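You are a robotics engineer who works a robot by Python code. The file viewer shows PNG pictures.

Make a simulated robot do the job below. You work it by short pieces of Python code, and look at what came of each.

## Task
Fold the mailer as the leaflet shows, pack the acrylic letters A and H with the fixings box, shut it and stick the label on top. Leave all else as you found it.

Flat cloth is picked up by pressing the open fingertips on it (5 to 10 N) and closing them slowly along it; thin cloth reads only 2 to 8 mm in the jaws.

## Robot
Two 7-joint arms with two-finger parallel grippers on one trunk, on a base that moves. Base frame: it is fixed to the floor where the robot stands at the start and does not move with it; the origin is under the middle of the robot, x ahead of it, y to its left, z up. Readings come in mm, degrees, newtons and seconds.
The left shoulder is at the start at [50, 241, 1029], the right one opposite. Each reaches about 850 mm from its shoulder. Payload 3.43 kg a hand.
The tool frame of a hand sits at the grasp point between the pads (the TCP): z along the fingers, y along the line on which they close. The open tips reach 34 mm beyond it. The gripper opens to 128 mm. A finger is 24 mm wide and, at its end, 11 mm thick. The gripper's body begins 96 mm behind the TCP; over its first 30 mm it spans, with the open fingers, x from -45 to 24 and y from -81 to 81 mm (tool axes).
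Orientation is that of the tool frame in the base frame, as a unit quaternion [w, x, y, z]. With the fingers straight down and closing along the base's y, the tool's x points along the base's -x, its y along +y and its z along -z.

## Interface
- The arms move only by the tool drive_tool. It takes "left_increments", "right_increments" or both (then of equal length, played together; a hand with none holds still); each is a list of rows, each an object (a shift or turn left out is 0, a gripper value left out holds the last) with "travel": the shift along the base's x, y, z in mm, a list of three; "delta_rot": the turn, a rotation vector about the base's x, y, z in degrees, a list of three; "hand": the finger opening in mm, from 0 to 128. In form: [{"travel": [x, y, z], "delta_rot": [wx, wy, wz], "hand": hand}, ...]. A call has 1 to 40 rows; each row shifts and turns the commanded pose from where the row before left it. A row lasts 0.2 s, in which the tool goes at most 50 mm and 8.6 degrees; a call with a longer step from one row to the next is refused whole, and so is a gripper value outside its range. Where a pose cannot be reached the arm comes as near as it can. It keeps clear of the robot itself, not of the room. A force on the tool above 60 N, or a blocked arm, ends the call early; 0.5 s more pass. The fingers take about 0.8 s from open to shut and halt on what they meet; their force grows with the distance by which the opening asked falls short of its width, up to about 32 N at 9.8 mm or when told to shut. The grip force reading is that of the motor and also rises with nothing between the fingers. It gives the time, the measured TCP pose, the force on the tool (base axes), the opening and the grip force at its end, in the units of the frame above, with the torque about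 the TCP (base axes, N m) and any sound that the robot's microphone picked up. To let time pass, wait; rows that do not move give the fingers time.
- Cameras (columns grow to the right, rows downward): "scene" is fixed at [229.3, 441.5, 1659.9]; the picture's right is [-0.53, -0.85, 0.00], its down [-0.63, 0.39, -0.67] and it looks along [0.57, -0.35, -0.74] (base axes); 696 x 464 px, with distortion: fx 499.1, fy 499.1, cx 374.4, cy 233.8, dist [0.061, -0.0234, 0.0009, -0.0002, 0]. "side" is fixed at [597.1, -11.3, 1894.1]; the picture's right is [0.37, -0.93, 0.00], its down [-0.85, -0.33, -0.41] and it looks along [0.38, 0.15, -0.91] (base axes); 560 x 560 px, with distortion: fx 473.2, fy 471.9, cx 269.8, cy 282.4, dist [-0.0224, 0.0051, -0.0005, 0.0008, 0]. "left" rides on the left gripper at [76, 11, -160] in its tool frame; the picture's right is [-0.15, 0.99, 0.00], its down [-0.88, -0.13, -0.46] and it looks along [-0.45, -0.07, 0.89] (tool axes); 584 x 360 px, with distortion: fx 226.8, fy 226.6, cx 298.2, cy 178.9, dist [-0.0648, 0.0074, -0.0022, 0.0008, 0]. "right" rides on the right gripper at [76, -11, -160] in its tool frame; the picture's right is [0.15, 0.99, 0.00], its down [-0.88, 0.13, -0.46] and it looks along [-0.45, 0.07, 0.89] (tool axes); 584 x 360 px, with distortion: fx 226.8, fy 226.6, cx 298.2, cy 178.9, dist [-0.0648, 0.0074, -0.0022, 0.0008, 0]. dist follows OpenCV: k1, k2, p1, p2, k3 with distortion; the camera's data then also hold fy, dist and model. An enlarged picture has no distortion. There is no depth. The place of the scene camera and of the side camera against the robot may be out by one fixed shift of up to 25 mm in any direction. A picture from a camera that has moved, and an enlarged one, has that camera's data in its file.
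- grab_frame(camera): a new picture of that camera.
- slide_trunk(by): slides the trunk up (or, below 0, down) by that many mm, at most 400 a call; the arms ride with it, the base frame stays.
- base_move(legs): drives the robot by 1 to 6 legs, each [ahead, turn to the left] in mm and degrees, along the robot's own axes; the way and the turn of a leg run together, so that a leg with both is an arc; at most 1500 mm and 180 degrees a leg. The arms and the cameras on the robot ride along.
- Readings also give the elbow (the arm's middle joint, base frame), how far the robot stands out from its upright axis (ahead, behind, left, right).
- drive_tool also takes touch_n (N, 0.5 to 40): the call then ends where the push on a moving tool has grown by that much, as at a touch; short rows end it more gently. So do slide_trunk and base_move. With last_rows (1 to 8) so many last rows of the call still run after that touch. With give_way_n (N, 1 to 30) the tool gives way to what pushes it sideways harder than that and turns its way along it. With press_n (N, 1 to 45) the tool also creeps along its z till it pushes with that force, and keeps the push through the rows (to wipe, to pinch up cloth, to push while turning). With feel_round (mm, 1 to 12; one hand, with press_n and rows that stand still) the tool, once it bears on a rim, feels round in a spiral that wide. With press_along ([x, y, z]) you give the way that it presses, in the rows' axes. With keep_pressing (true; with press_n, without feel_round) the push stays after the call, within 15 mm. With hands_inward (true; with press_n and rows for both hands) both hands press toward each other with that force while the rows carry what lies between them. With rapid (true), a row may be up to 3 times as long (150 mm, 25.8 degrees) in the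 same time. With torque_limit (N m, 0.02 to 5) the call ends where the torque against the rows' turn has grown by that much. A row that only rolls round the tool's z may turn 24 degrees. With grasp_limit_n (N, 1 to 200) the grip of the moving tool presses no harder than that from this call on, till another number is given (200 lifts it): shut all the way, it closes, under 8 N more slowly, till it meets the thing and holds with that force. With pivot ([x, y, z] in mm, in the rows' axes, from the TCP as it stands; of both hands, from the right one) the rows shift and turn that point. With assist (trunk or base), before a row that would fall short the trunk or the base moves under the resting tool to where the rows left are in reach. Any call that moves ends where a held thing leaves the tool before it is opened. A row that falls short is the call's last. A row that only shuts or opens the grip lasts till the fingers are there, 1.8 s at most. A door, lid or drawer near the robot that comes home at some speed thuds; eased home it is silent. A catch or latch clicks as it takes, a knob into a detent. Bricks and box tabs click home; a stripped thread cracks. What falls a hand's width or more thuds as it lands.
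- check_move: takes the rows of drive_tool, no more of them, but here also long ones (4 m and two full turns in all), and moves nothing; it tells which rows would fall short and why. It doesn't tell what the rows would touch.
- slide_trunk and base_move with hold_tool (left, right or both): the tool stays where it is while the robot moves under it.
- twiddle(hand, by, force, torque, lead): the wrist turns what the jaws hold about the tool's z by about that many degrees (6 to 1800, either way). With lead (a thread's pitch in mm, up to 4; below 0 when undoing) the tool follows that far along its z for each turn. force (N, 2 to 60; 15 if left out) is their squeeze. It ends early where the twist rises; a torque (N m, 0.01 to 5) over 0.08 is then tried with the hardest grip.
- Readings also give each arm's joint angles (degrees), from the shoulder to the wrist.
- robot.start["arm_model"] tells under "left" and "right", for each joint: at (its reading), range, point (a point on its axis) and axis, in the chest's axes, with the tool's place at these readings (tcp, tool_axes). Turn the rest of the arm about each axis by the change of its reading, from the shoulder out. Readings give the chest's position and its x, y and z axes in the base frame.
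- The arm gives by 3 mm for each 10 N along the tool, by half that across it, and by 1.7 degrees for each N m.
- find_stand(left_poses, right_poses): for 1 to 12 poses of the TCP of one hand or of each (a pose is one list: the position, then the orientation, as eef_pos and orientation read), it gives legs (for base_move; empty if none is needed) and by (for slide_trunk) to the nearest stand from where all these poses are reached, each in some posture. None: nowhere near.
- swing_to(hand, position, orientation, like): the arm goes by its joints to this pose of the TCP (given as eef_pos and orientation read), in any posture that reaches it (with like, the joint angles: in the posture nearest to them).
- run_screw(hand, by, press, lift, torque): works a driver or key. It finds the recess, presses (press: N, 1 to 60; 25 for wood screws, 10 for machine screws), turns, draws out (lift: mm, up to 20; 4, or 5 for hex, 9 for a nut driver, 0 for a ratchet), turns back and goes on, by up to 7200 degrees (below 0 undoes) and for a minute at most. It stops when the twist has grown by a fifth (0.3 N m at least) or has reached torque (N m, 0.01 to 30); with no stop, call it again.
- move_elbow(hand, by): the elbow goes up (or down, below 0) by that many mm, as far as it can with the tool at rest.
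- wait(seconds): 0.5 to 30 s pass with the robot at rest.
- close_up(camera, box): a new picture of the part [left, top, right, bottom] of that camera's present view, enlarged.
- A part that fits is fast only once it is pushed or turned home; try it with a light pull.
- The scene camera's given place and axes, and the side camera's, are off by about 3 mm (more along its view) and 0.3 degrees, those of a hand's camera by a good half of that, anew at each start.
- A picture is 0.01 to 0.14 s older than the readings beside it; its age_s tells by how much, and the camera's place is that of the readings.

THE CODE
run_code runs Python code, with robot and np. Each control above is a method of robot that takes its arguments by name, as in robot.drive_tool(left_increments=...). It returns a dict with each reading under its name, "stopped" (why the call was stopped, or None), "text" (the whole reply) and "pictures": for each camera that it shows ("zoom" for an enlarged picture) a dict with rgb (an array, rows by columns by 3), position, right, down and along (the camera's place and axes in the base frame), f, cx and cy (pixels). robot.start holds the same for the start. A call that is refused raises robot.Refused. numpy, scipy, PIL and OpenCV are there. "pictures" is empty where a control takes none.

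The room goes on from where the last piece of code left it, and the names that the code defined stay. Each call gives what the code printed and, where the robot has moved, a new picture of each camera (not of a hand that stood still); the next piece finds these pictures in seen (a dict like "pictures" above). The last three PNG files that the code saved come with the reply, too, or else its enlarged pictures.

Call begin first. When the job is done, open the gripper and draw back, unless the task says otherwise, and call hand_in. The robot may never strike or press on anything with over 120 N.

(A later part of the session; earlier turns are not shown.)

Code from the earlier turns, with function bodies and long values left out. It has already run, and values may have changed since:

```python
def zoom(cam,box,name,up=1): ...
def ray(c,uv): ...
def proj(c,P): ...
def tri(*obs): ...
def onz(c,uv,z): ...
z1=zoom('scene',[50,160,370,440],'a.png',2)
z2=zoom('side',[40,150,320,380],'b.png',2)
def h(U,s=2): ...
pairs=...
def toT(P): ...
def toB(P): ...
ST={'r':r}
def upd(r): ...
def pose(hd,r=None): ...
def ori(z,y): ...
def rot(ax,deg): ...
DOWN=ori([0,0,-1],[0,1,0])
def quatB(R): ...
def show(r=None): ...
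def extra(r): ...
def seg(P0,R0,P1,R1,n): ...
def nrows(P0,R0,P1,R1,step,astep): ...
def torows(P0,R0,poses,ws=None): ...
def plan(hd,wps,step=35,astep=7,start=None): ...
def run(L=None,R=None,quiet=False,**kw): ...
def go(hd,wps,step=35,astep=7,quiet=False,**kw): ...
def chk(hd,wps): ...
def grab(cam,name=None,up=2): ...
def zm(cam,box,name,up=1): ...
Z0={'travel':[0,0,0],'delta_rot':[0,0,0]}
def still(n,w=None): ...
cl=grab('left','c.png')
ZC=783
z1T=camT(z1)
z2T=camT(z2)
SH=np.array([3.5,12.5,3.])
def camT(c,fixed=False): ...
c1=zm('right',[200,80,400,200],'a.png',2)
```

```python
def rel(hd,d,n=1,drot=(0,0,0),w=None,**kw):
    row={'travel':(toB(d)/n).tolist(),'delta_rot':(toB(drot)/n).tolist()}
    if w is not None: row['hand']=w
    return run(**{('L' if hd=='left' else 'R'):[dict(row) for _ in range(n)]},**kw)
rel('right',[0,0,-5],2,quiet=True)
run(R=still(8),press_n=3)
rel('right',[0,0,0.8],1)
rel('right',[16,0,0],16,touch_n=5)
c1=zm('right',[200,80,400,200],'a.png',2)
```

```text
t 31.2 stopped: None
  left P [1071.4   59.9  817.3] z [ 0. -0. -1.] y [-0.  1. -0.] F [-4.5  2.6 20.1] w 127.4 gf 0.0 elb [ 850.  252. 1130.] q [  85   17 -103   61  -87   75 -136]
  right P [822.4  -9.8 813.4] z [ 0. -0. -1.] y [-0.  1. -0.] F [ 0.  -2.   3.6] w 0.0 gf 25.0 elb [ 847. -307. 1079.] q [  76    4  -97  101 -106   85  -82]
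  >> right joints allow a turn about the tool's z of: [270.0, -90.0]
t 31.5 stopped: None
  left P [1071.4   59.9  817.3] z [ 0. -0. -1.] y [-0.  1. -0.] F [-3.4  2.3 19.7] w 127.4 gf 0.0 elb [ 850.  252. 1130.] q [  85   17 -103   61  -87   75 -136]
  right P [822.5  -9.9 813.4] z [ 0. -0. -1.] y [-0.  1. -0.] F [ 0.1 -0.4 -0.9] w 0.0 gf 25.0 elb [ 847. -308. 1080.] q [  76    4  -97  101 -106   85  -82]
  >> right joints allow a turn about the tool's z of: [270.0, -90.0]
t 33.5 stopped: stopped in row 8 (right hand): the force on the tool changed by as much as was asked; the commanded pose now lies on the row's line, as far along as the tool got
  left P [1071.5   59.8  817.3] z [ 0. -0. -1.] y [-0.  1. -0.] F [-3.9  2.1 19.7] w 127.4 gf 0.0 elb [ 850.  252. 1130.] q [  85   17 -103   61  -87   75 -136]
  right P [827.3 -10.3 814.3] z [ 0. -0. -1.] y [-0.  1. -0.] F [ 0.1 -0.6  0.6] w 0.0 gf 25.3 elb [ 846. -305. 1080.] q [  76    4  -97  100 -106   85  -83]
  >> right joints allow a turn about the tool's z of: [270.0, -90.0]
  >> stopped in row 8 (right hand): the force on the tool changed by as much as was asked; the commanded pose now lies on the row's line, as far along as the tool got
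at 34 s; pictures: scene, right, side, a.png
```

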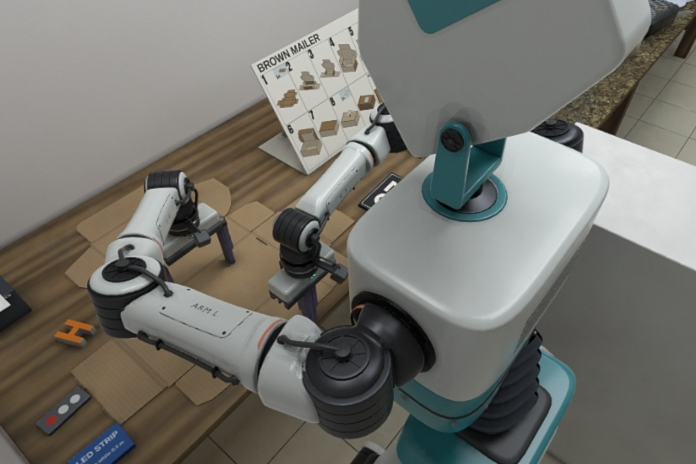

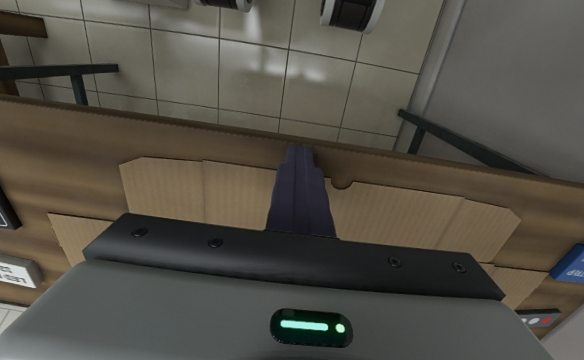

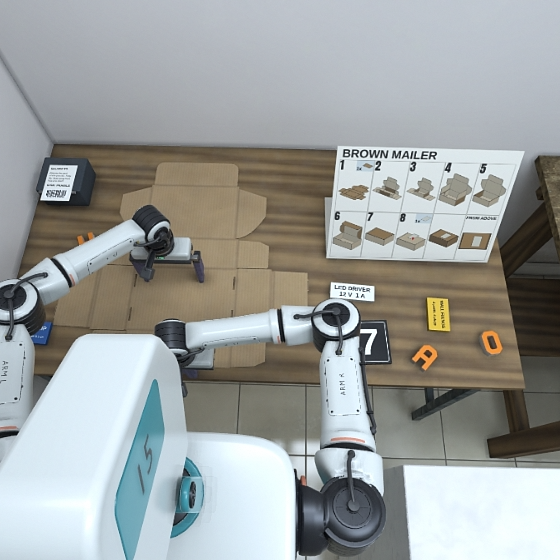

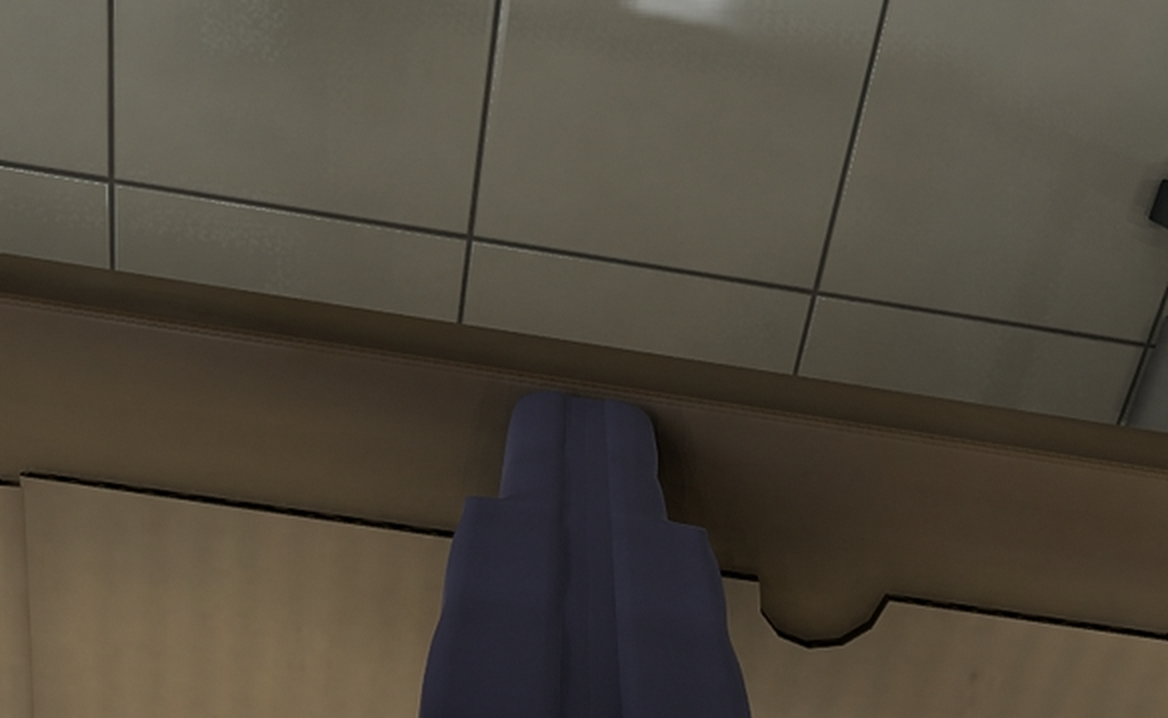

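```python
def rows_from(ds,w=None): return [{'travel':toB(d).tolist(),'delta_rot':[0,0,0]} for d in ds]
run(R=still(6),press_n=5,press_along=toB([1,0,0]).tolist())
zs=np.linspace(0,22,9);xs=85-np.sqrt(85**2-zs**2)
run(R=rows_from([[xs[i+1]-xs[i],0,zs[i+1]-zs[i]] for i in range(8)]),press_n=5,press_along=toB([1,0,0]).tolist())
c1=zm('right',[100,80,500,260],'a.png',2)
```

```text
t 34.9 stopped: None
  left P [1071.5   59.8  817.3] z [ 0. -0. -1.] y [-0.  1. -0.] F [-2.5  2.3 19.3] w 127.4 gf 0.0 elb [ 850.  247. 1128.] q [  85   17 -103   61  -87   75 -136]
  right P [829.   -9.2 814.2] z [-0. -0. -1.] y [-0.01  1.   -0.  ] F [-6.7 -0.   3.8] w 0.0 gf 25.4 elb [ 846. -305. 1080.] q [  76    4  -97   99 -105   85  -84]
  >> right joints allow a turn about the tool's z of: [270.0, -90.0]
t 36.9 stopped: None
  left P [1071.8   59.8  817.3] z [ 0. -0. -1.] y [-0.01  1.   -0.  ] F [-4.   2.6 19.2] w 127.4 gf 0.0 elb [ 850.  247. 1128.] q [  85   17 -103   61  -87   75 -136]
  right P [841.3  -9.  835.4] z [ 0.  0. -1.] y [-0.  1.  0.] F [ 0.1  0.5 -0.2] w 0.0 gf 25.0 elb [ 853. -310. 1094.] q [  78    4  -95   99 -103   86  -85]
  >> right joints allow a turn about the tool's z of: [270.0, -80.0]
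at 37 s; pictures: scene, right, side, a.png
```

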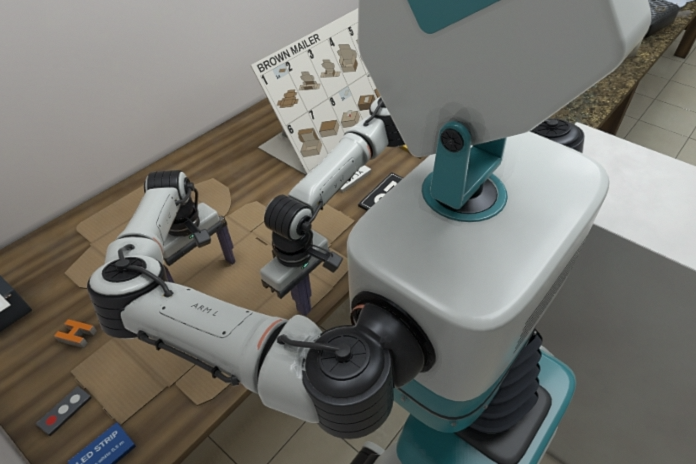

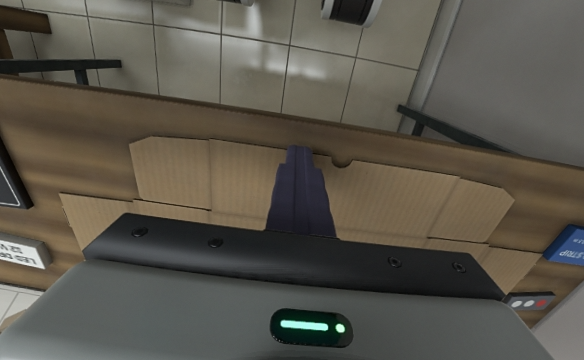

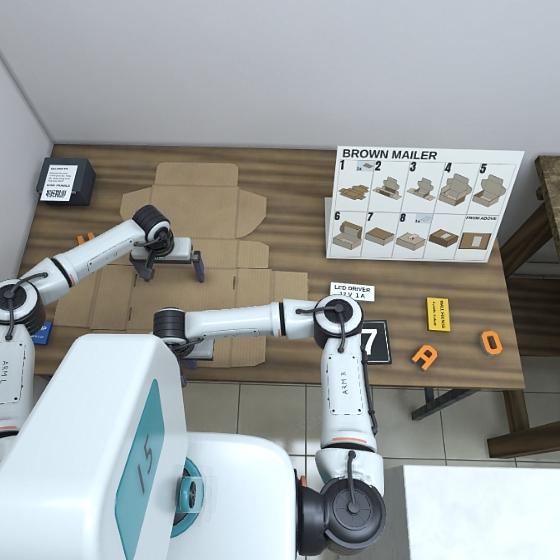

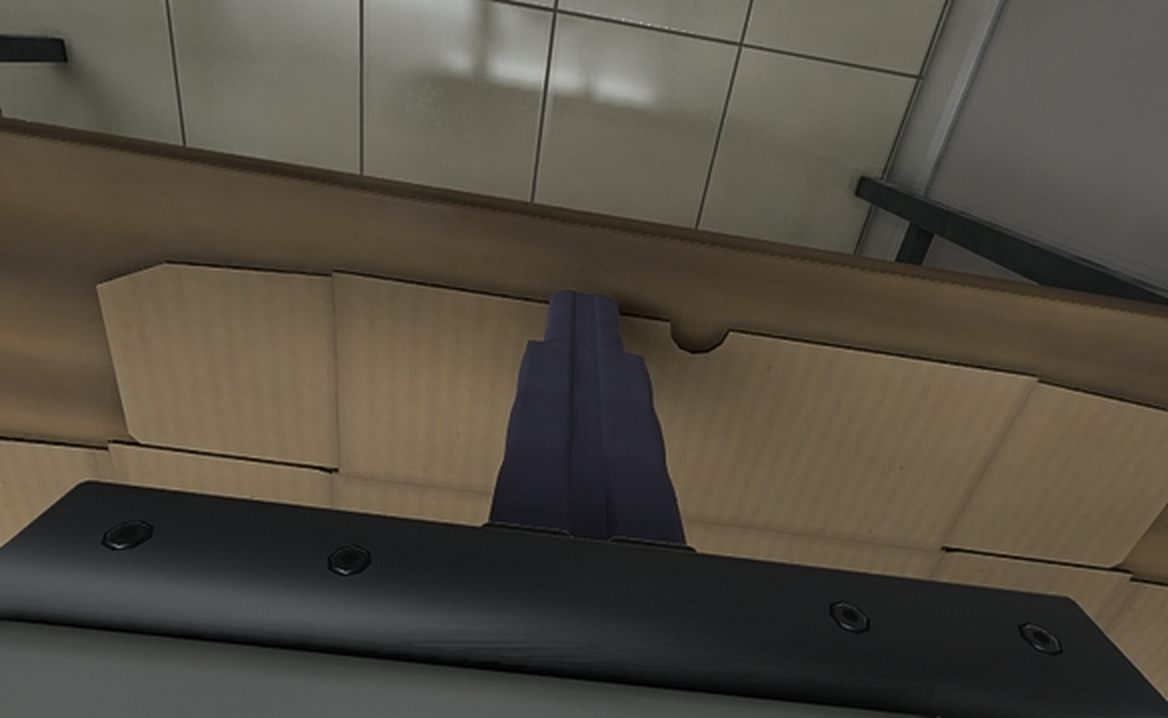

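```python
RX=ori([0,0,-1],[1,0,0])
R1=rot('y',-2)@RX
print(R1)
def tcp_for(tip,R,off): return np.array(tip,float)-R@np.array(off,float)
P=tcp_for([834,-60,786],R1,[0,-64,34]);print(P)
go('right',[([850,-40,850],DOWN),(P+[0,0,25],R1,128),(P,R1,128)])
run(R=still(12),press_n=4)
c1=zm('right',[100,80,500,260],'a.png',2)
```

```text
[[ 0.  1.  0.]
 [ 1.  0.  0.]
 [ 0.  0. -1.]]
[896.8 -60.  822.2]
t 40.4 stopped: None
  left P [1071.8   59.8  817.3] z [ 0. -0. -1.] y [-0.01  1.   -0.  ] F [-3.1  2.1 19. ] w 127.4 gf 0.0 elb [ 850.  247. 1128.] q [  85   17 -103   61  -87   75 -136]
  right P [896.6 -60.3 822.8] z [ 0.04 -0.   -1.  ] y [ 1.   -0.    0.04] F [-0.5 -0.2  0.3] w 128.1 gf 0.1 elb [ 838. -354. 1075.] q [  73   13  -90   97 -109   89   -6]
  >> right joints allow a turn about the tool's z of: [190.0, -170.0]
t 43.0 stopped: None
  left P [1071.8   59.7  817.3] z [ 0. -0. -1.] y [-0.01  1.   -0.  ] F [-2.   1.6 18.8] w 127.4 gf 0.0 elb [ 850.  247. 1128.] q [  85   17 -103   61  -87   75 -136]
  right P [896.1 -59.2 815.8] z [ 0.03 -0.   -1.  ] y [ 1.   -0.    0.03] F [-0.3  0.6  6.1] w 128.1 gf 0.0 elb [ 837. -356. 1066.] q [  72   13  -90   96 -109   88   -7]
  >> right joints allow a turn about the tool's z of: [200.0, -170.0]
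at 43 s; pictures: scene, right, side, a.png
```

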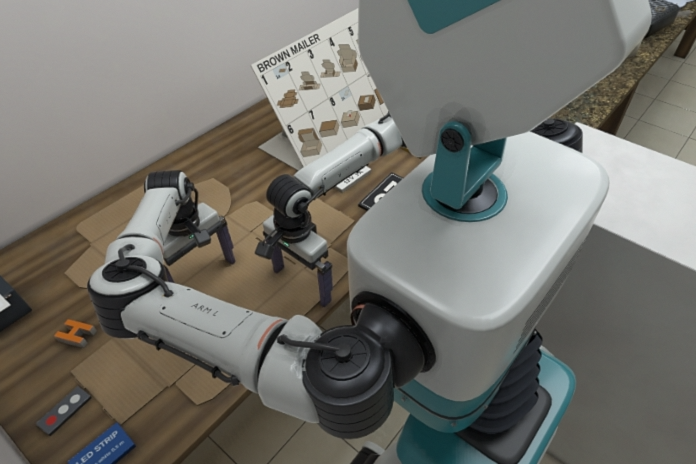

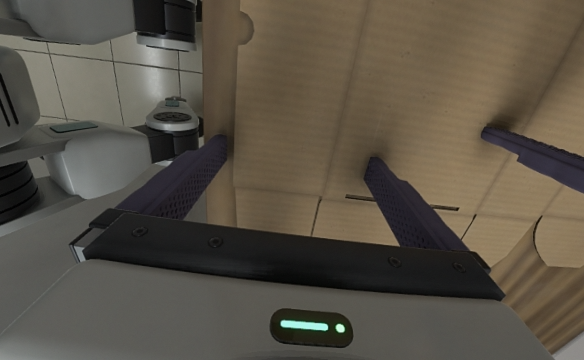

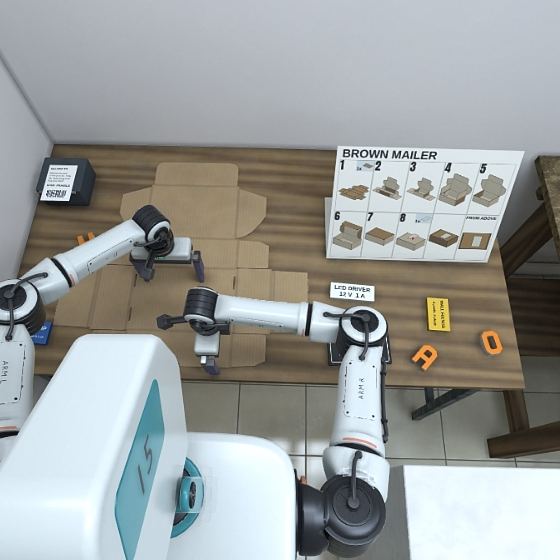

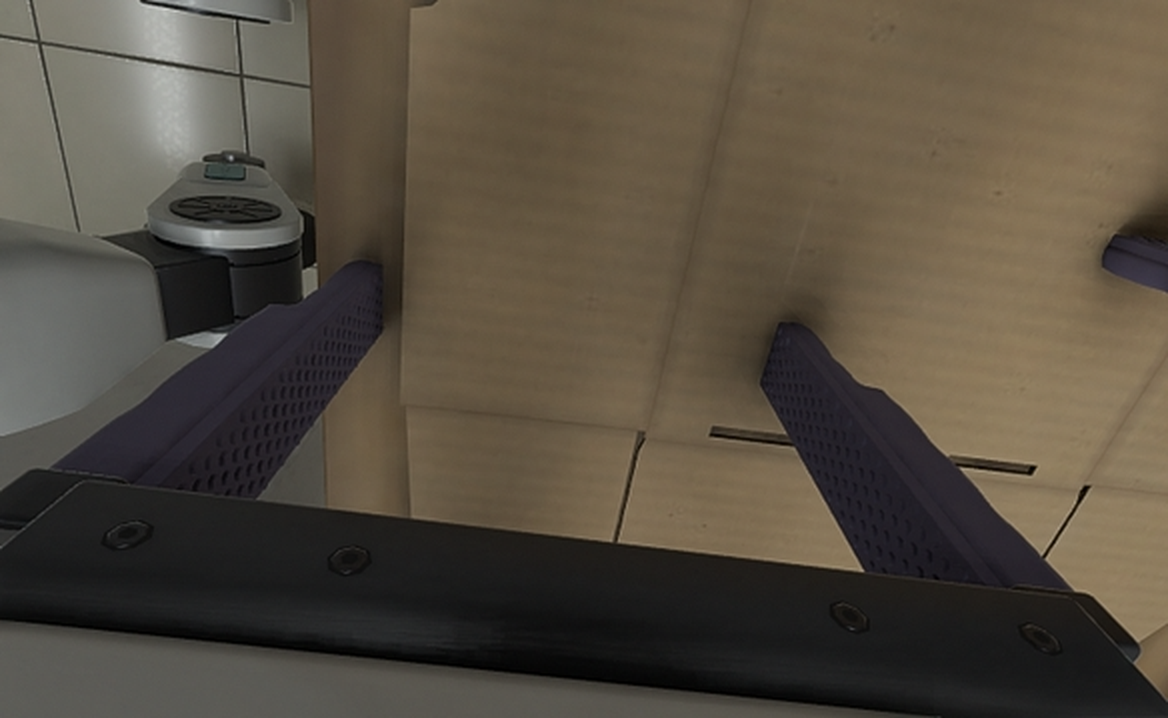

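```python
def F(hd,r=None): return toT((r or ST['r'])[hd+'_contact_force'])
def brief(hd):
    P,R=pose(hd);print(hd,P,'F',F(hd),'T',np.round(toT(ST['r'][hd+'_torque']),2).tolist(),'w',ST['r'][hd+'_gripper_width'],ST['r']['stopped'] or '')
rel('right',[0,0,1.0],1,quiet=True);brief('right')
for i in range(9):
    run(R=rows_from([[1.5,0,0]])+still(3),quiet=True);brief('right')
    if F('right')[0]<-7: break
c1=zm('right',[180,100,300,180],'a.png',1.5)
```

```text
right [896.1 -59.2 816. ] F [-0.1  0.6  4. ] T [0.0, 0.31, 0.0] w 128.1 
right [896.4 -59.3 815.7] F [-3.4  0.9  2.1] T [0.04, 0.28, 0.03] w 128.1 
right [899.  -58.4 816.1] F [-0.7 -1.   1.2] T [-0.01, 0.18, 0.06] w 128.1 
right [900.2 -60.3 816. ] F [-2.8  0.5  3. ] T [-0.02, 0.29, -0.01] w 128.1 
right [903.8 -61.  816.5] F [0.3 0.1 2.1] T [-0.0, 0.14, 0.03] w 128.1 
right [902.9 -59.7 816.3] F [-1.2 -0.7 -0.2] T [-0.02, 0.09, 0.03] w 128.1 
right [904.7 -59.3 816.3] F [-4.9 -0.   0.6] T [-0.0, 0.22, 0.03] w 128.1 
right [905.  -59.3 815.9] F [-8.2 -1.1  2.7] T [-0.03, 0.34, 0.04] w 128.1
at 50 s; pictures: scene, right, side, a.png
```

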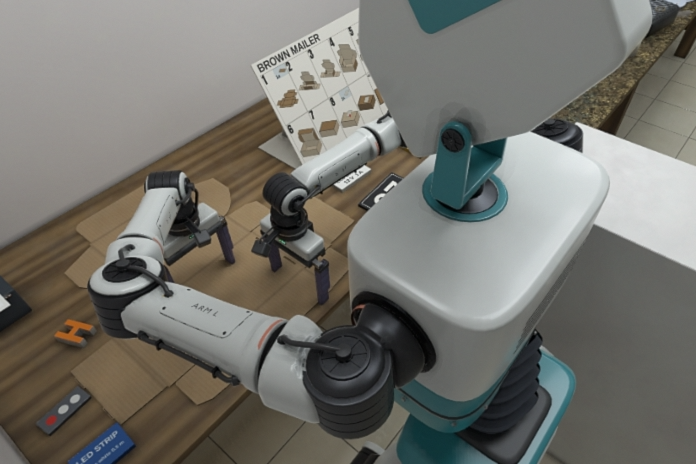

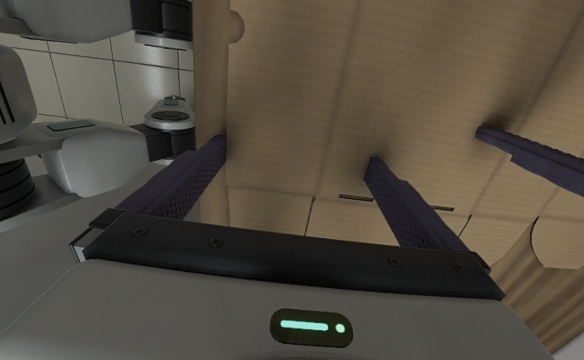

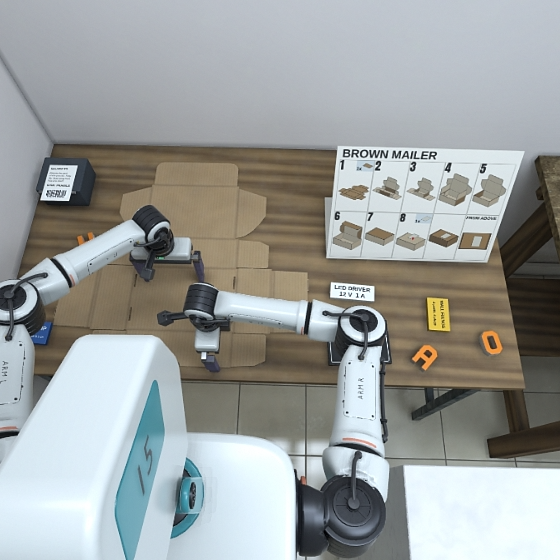

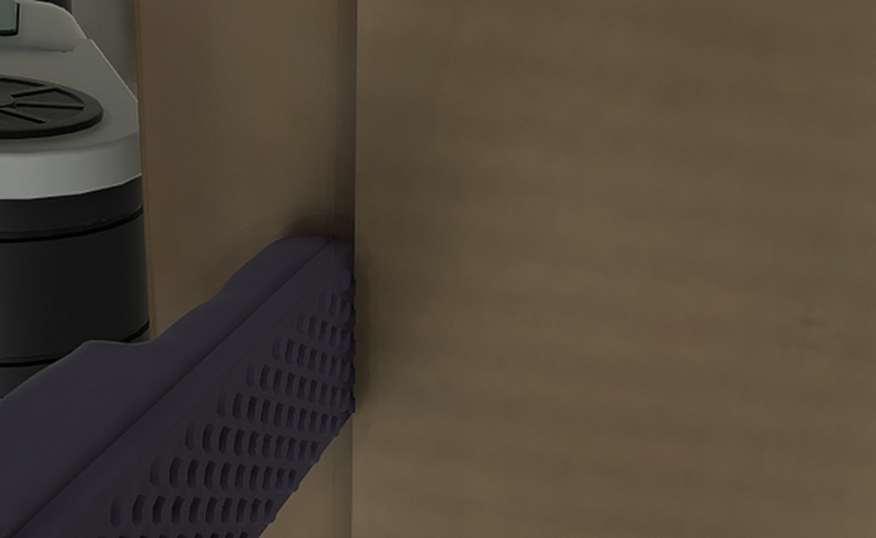

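```python
zs=np.array([0,2,4,7,10,14,18]);xs=85-np.sqrt(85**2-zs**2)
for i in range(len(zs)-1):
    run(R=rows_from([[xs[i+1]-xs[i]+0.15,0,zs[i+1]-zs[i]]])+still(3),quiet=True);brief('right')
    if F('right')[0]>-1.5: break
c1=zm('right',[130,40,400,240],'a.png',1.5)
```

```text
right [905.9 -61.2 816.5] F [-7.1 -1.9 -0.9] T [-0.03, 0.17, 0.09] w 128.1 
right [906.3 -60.5 818.8] F [-5.8 -1.  -1.1] T [-0.04, 0.11, 0.03] w 128.1 
right [906.3 -60.9 820.4] F [-3.8 -1.3 -0.8] T [-0.05, 0.12, 0.07] w 128.1 
right [905.4 -60.3 823.2] F [-4.6 -1.5 -1.3] T [-0.08, 0.03, 0.1] w 128.1 
right [908.4 -61.2 828.1] F [-4.8 -2.  -1.5] T [-0.04, 0.11, 0.09] w 128.1 
right [907.2 -60.5 831.6] F [-5.3 -1.2 -1.8] T [-0.06, 0.11, 0.09] w 128.1
at 55 s; pictures: scene, right, side, a.png
```

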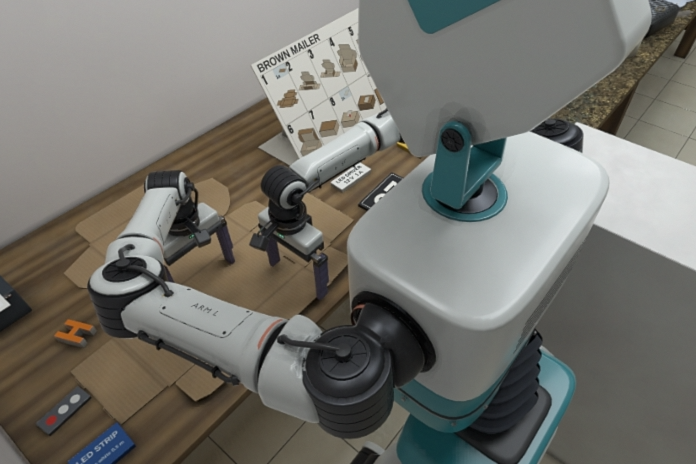

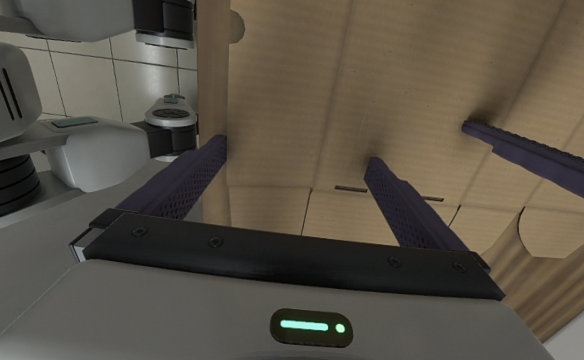

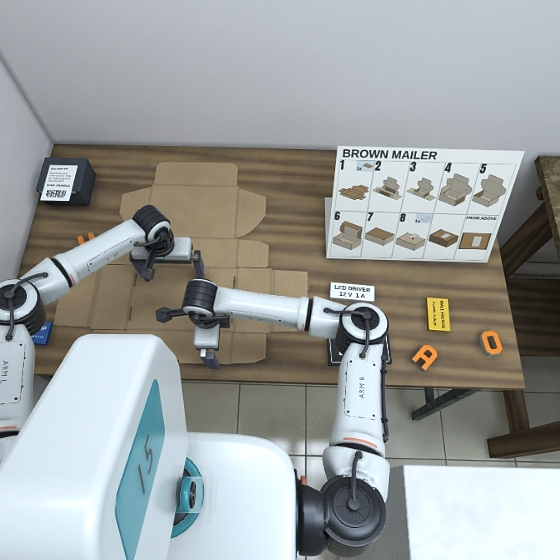

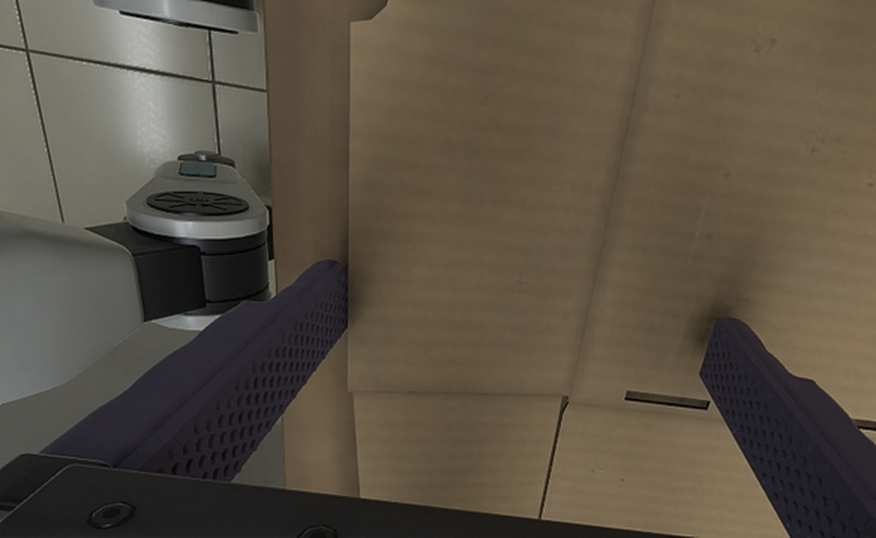

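```python
a0=np.degrees(np.arcsin(15/85))
an=[a0,16,22,30,38,46,54,60]
for i in range(len(an)-1):
    aa=np.radians(np.linspace(an[i],an[i+1],4))
    pts=np.stack([-84.5*np.cos(aa),0*aa,84.5*np.sin(aa)],1)
    run(R=rows_from(np.diff(pts,axis=0))+still(3),quiet=True);brief('right')
    if np.linalg.norm(F('right'))>15: break
show()
c1=zm('right',[130,40,400,240],'a.png',1.5)
```

```text
right [909.3 -60.  840.2] F [-5.4 -1.7 -2.3] T [-0.04, 0.08, 0.09] w 128.1 
right [913.  -61.1 849.3] F [-4.8 -1.2 -2.4] T [-0.04, 0.05, 0.1] w 128.1 
right [917.  -60.6 858.8] F [-5.7 -2.  -1.3] T [-0.08, 0.14, 0.09] w 128.1 
right [924.8 -60.2 868.6] F [-5.2 -1.7 -0.7] T [-0.0, 0.09, 0.1] w 128.1 
right [932.8 -60.4 878. ] F [-6.1 -1.9  0.7] T [-0.1, 0.25, 0.12] w 128.1 
right [940.5 -59.9 886.1] F [-4.7 -0.2  0.5] T [-0.07, 0.13, 0.08] w 128.1 
right [948.4 -61.5 890.2] F [-4.5  0.2  0.9] T [0.01, 0.19, 0.05] w 128.1 
t 64.3 stopped: None
  left P [1071.6   59.1  818.5] z [ 0.01  0.   -1.  ] y [-0.01  1.    0.  ] F [ 1.4  1.3 19.1] w 127.3 gf 0.0 elb [ 848.  246. 1131.] q [  85   17 -103   60  -88   75 -135]
  right P [948.4 -61.5 890.2] z [ 0.03 -0.   -1.  ] y [1.   0.   0.03] F [-4.5  0.2  0.9] w 128.1 gf 0.3 elb [ 851. -345. 1111.] q [  80   11  -84   87 -101   93  -15]
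  >> right joints allow a turn about the tool's z of: [190.0, -150.0]
at 64 s; pictures: scene, right, side, a.png
```

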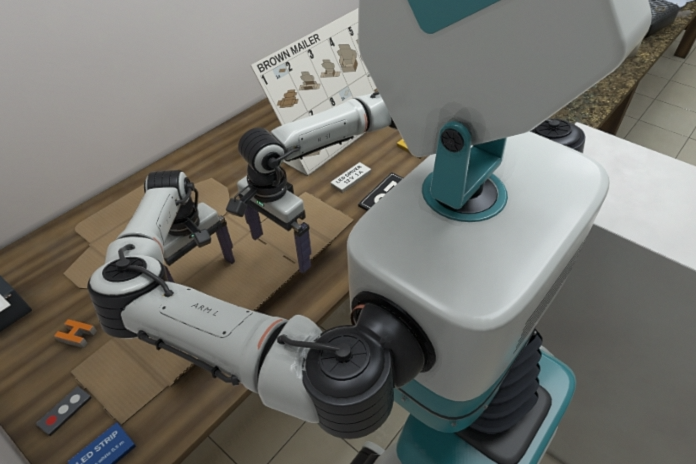

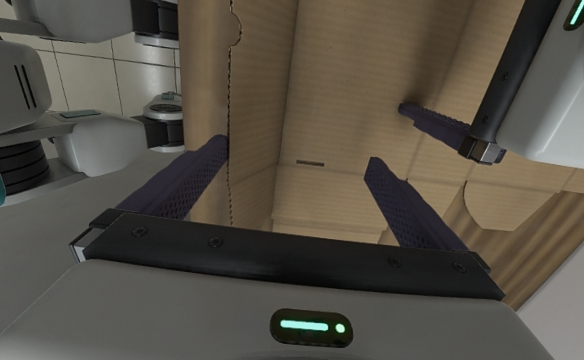

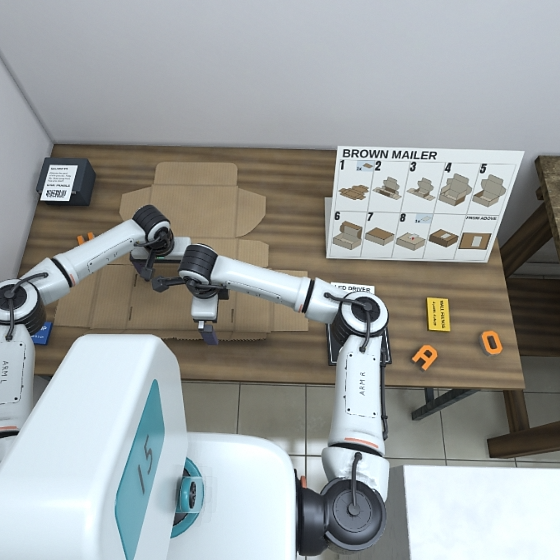

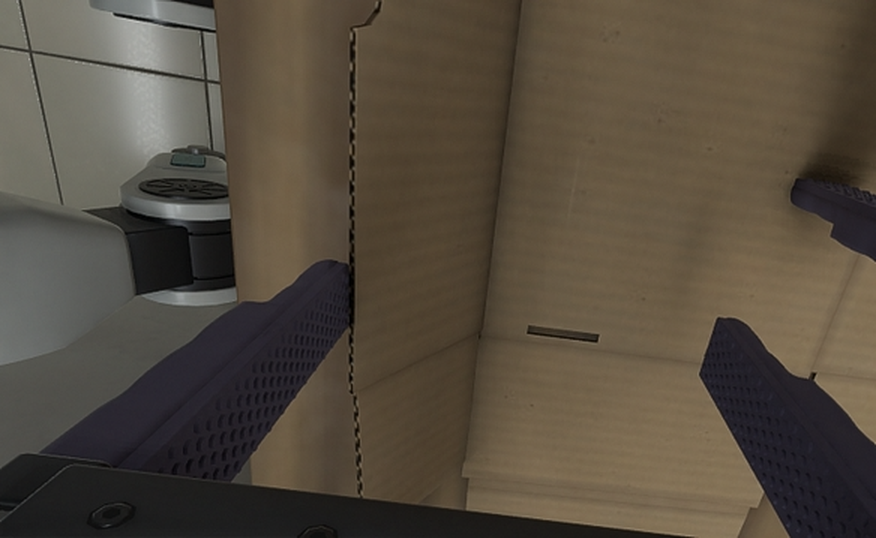

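```python
for d in [[10,0,0],[10,0,-2],[10,0,-2],[10,0,-2],[10,0,-2],[10,0,-2],[10,0,-2]]:
    run(R=rows_from([np.array(d)/2]*2)+still(3),quiet=True);brief('right')
    if np.linalg.norm(F('right'))>15: break
show()
c1=zm('right',[130,40,400,240],'a.png',1.5)
c2=zm('side',[140,240,320,380],'b.png',1.5)
```

```text
right [958.2 -59.6 893.3] F [-4.1 -1.4  2.4] T [0.03, 0.26, -0.02] w 128.1 
right [968.8 -60.8 889.4] F [-4.   0.3  1.6] T [0.06, 0.25, 0.01] w 128.1 
right [977.9 -62.  888.4] F [-3.8  0.2  1.8] T [-0.02, 0.21, 0.07] w 128.1 
right [989.3 -59.8 884.5] F [-3.3 -0.8  1.2] T [0.04, 0.19, 0.03] w 128.1 
right [999.  -60.5 884.1] F [-3.2 -0.6  1.2] T [-0.03, 0.22, 0.04] w 128.1 
right [1010.3  -60.5  882. ] F [-3.6  1.8  0. ] T [0.06, 0.19, -0.09] w 128.1 
right [1019.4  -60.7  879.9] F [-3.3 -0.9  0.4] T [0.0, 0.16, 0.01] w 128.1 
t 72.0 stopped: None
  left P [1071.6   59.1  818.5] z [ 0.01  0.   -1.  ] y [-0.01  1.    0.  ] F [-0.   1.4 19.9] w 127.3 gf 0.2 elb [ 848.  246. 1131.] q [  85   17 -103   60  -88   75 -135]
  right P [1019.4  -60.7  879.9] z [ 0.03 -0.   -1.  ] y [1.   0.   0.03] F [-3.3 -0.9  0.4] w 128.1 gf 0.1 elb [ 852. -312. 1111.] q [  81    5  -84   67 -102   90  -29]
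  >> right joints allow a turn about the tool's z of: [10.0, -140.0]
at 72 s; pictures: scene, right, side, a.png, b.png
```

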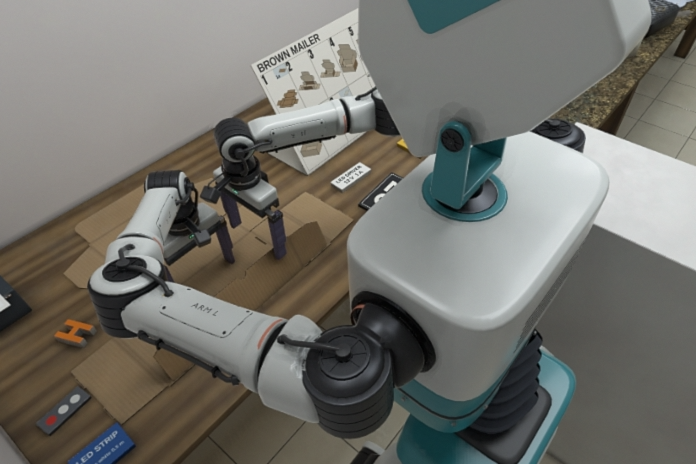

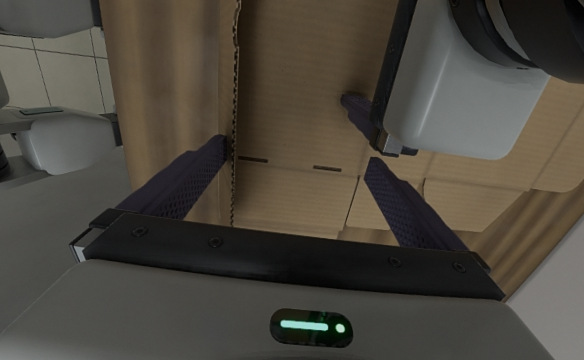

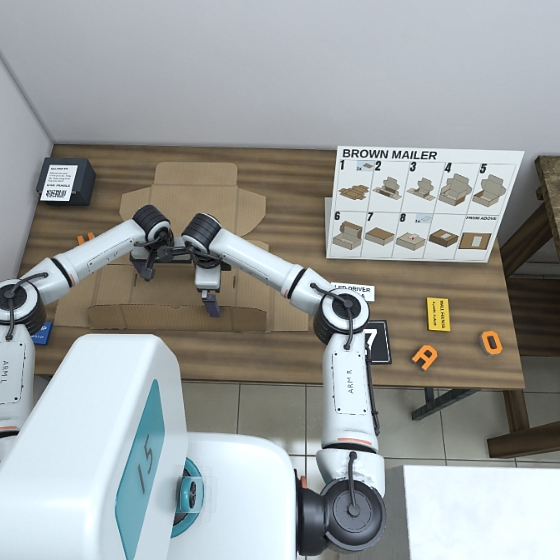

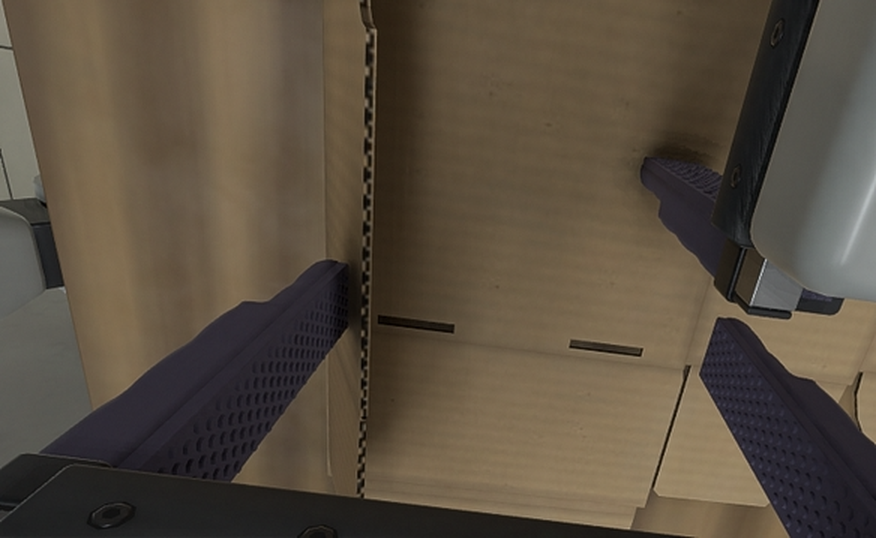

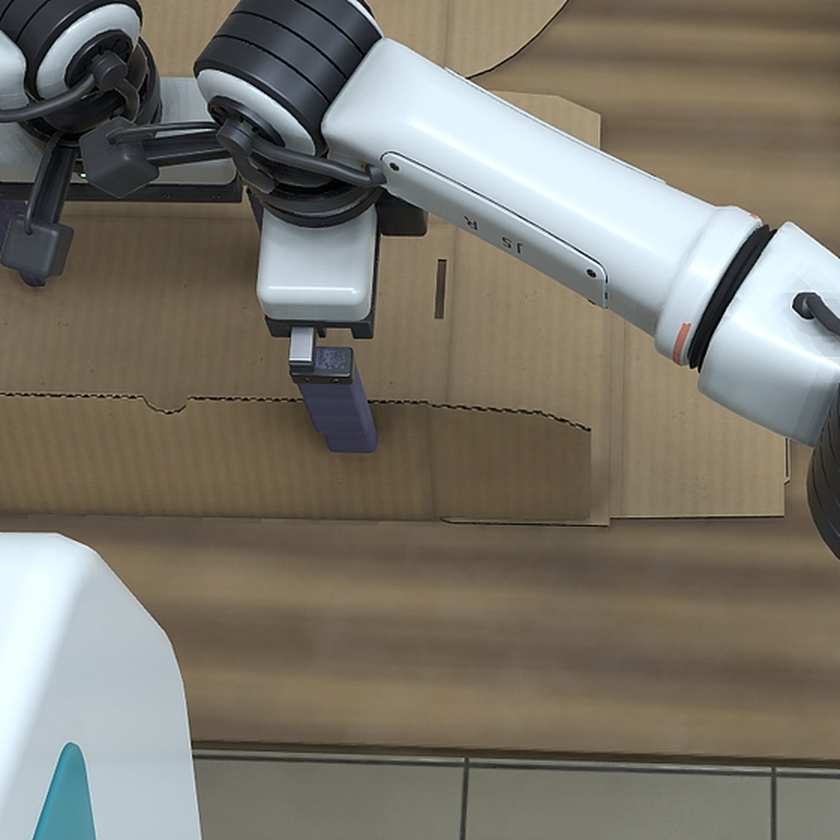

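```python
for i in range(6):
    run(R=rows_from([[-5,0,0]]*2)+still(3),quiet=True);brief('right')
rel('right',[-25,0,0],3)
c1=zm('right',[130,40,400,240],'a.png',1.5)
c2=zm('side',[140,240,320,380],'b.png',1.5)
```

```text
right [1010.3  -58.8  879.8] F [-2.6 -0.4  0.3] T [0.04, 0.21, 0.0] w 128.1 
right [998.5 -58.2 878.9] F [-2.   0.3 -0.2] T [0.03, 0.09, -0.05] w 128.1 
right [991.1 -58.3 878.9] F [-1.   0.2 -0.7] T [0.04, 0.02, -0.01] w 128.1 
right [982.8 -60.4 881.3] F [ 0.2  0.2 -0.7] T [0.06, -0.01, 0.0] w 128.1 
right [972.3 -61.2 881.1] F [ 0.2 -0.2 -0.2] T [-0.01, -0.01, 0.0] w 128.1 
right [961.  -59.4 879.3] F [-0.   0.2 -0.7] T [-0.02, -0.02, -0.03] w 128.1 
t 79.6 stopped: None
  left P [1071.6   59.1  818.5] z [ 0.01  0.   -1.  ] y [-0.01  1.    0.  ] F [-0.8  0.9 21.2] w 127.3 gf 0.0 elb [ 848.  246. 1131.] q [  85   17 -103   61  -88   75 -135]
  right P [934.8 -60.2 879.7] z [ 0.04 -0.   -1.  ] y [ 1.   -0.    0.04] F [-0.6  0.  -0.2] w 128.1 gf 0.0 elb [ 846. -349. 1106.] q [  79   12  -85   91 -102   92  -12]
  >> right joints allow a turn about the tool's z of: [190.0, -160.0]
at 80 s; pictures: scene, right, side, a.png, b.png
```

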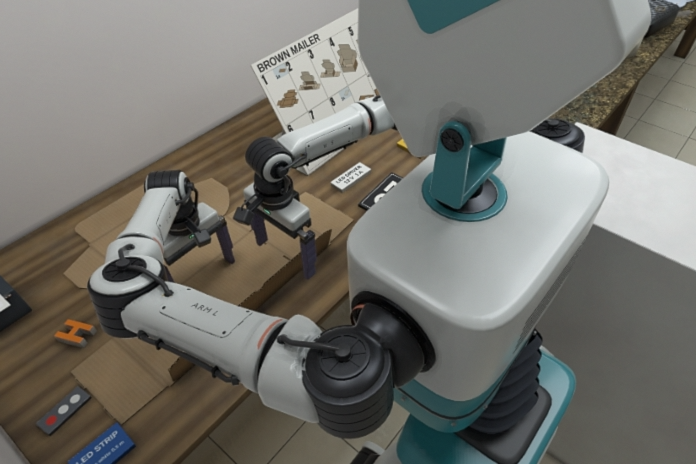

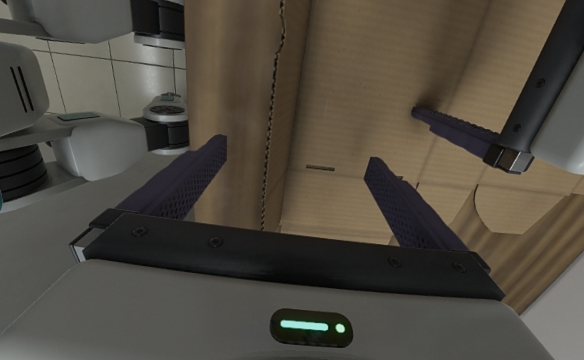

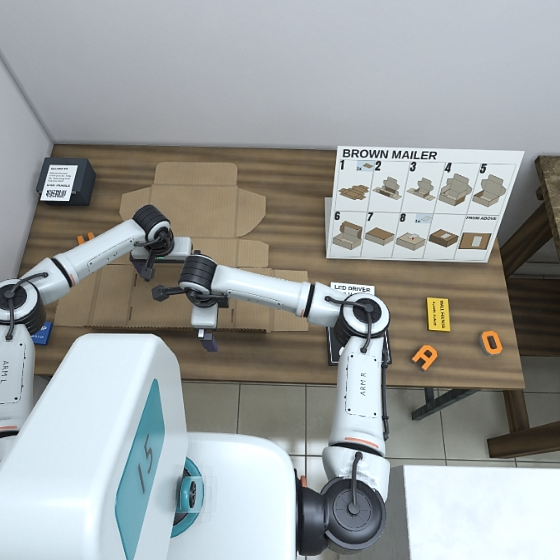

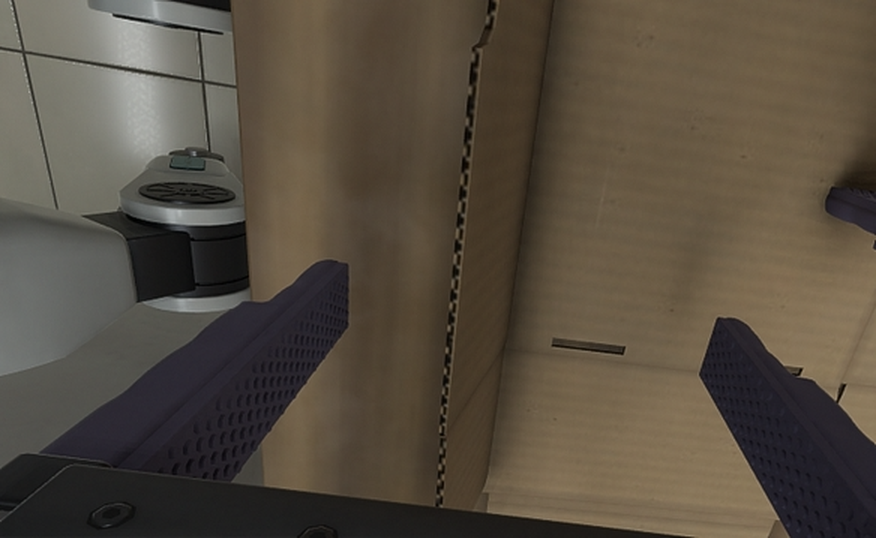

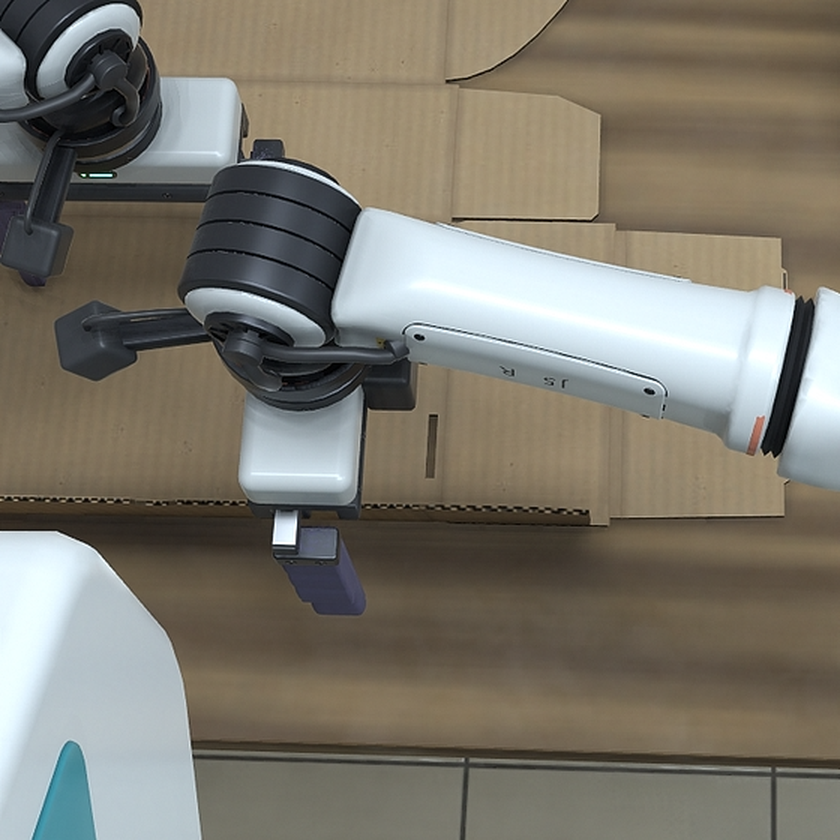

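```python
print(onz(c1,h((461,200),1.5),866),onz(c1,h((443,430),1.5),866),onz(c1,h((526,200),1.5),783),onz(c1,h((505,350),1.5),783))
print(onz(c2,h((200,503),1.5),866),onz(c2,h((430,506),1.5),866),onz(c2,h((608,525),1.5),783),onz(c2,h((783,516),1.5),783),onz(c2,h((780,238),1.5),783),onz(c2,h((453,219),1.5),783))
# flat geometry from the first side picture
z2T=camT(z2)
pts=dict(earBL=[(391,560),(266,555),(281,467),(322,454),(409,450)],earBR=[(790,572),(913,572),(916,484),(878,468),(797,460)],
dustL=[(419,445),(385,437),(352,402),(322,350),(336,277),(452,248)],dustR=[(787,455),(822,446),(868,410),(904,367),(907,292),(798,257)],
tuck=[(462,240),(470,170),(492,150),(770,156),(793,175),(792,247)],sideR=[(921,579),(927,579),(936,585),(1069,592),(1075,622),(1075,660),(1075,755),(1075,797),(1069,830),(920,836),(911,835)],
slotR=[(776,608),(783,608),(780,658),(773,658)],sideL=[(252,560),(240,566),(105,565),(55,800),(202,815)],earFL=[(345,821),(213,821),(195,924),(233,945),(328,955)])
for k,v in pts.items(): print(k,[tuple(np.round(onz(z2T,h(p),783)[:2]-[1015,34],1).tolist()) for p in v])
```

```text
[909.9 -18.  866. ] [911.1 -97.2 866. ] [933.1 -30.6 783. ] [ 933.3 -102.3  783. ]
[908.2   9.9 866. ] [ 909.9 -103.4  866. ] [ 930.1 -190.6  783. ] [ 937.8 -283.3  783. ] [1101.7 -282.4  783. ] [1108.3  -98.1  783. ]
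earBL [(92.0, 131.8), (93.3, 215.1), (159.9, 216.5), (170.8, 190.3), (175.6, 131.7)]
earBR [(90.8, -132.5), (93.1, -213.6), (159.2, -213.6), (170.7, -187.5), (175.4, -132.4)]
dustL [(179.6, 125.5), (185.2, 149.5), (212.2, 176.3), (253.6, 203.7), (314.7, 203.5), (341.9, 124.4)]
dustR [(179.0, -125.4), (186.7, -148.8), (216.0, -178.9), (251.3, -202.5), (313.6, -202.6), (341.2, -123.8)]
tuck [(349.0, 118.1), (411.0, 120.3), (429.6, 106.4), (430.0, -98.3), (413.3, -116.1), (349.7, -119.0)]
sideR [(88.1, -219.0), (88.2, -222.9), (84.0, -229.0), (81.4, -316.3), (59.9, -320.2), (32.9, -320.0), (-32.5, -319.7), (-60.5, -319.6), (-82.3, -315.7), (-88.8, -223.4), (-88.3, -217.8)]
slotR [(64.3, -124.8), (64.5, -129.4), (28.8, -129.6), (28.7, -125.0)]
sideL [(89.4, 223.8), (84.7, 230.9), (82.9, 320.2), (-80.8, 317.4), (-88.0, 223.8)]
earFL [(-89.3, 134.2), (-91.7, 216.2), (-157.3, 215.0), (-169.6, 189.6), (-174.1, 131.3)]
at 80 s; pictures: none, as the robot has not moved
```

```python
HX=932.;HZ=782.
def padtcp(tip,R,w,side=-1): return tcp_for(tip,R,[0,side*w/2,34])
go('right',[(padtcp([895,-60,848],R1,100),R1,100)],quiet=True)
go('right',[(padtcp([905,-60,848],R1,70),R1,70)],step=5,quiet=True)
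wps=[(padtcp([HX-68*np.cos(a),-60,HZ+68*np.sin(a)],R1,70),R1) for a in np.radians([80,90,100,110,120,126,131])]
go('right',wps,step=6,quiet=True);run(R=still(4));
c1=zm('right',[130,40,400,240],'a.png',1.5)
go('right',[(padtcp([HX,-60,HZ+66],R1,70),R1),(padtcp([HX-25,-60,HZ+66],R1,70),R1)],step=8,quiet=True);run(R=still(4));
c2=zm('right',[130,40,400,240],'b.png',1.5)
```

```text
t 85.6 stopped: None
  left P [1071.5   59.   818.5] z [ 0.01  0.   -1.  ] y [-0.01  1.    0.  ] F [ 0.   1.9 19.4] w 127.3 gf 0.1 elb [ 848.  246. 1131.] q [  85   17 -103   60  -88   75 -135]
  right P [1008.4  -58.9  871.4] z [ 0.03  0.   -1.  ] y [1.   0.01 0.03] F [-2.1  1.4  3.6] w 70.2 gf 1.7 elb [ 850. -319. 1108.] q [  80    6  -85   70 -102   89  -27]
  >> right joints allow a turn about the tool's z of: [20.0, -140.0]
t 88.8 stopped: None
  left P [1071.5   59.   818.5] z [ 0.01  0.   -1.  ] y [-0.01  1.    0.  ] F [ 0.5  1.  19.7] w 127.3 gf 0.1 elb [ 848.  246. 1131.] q [  85   17 -103   61  -88   75 -135]
  right P [941.2 -61.2 880.8] z [ 0.04  0.   -1.  ] y [ 1.   -0.    0.04] F [ 1.  -0.4  0.2] w 70.0 gf 0.0 elb [ 850. -349. 1107.] q [  80   12  -86   90 -102   92  -13]
  >> right joints allow a turn about the tool's z of: [190.0, -160.0]
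at 89 s; pictures: scene, right, side, a.png, b.png
```

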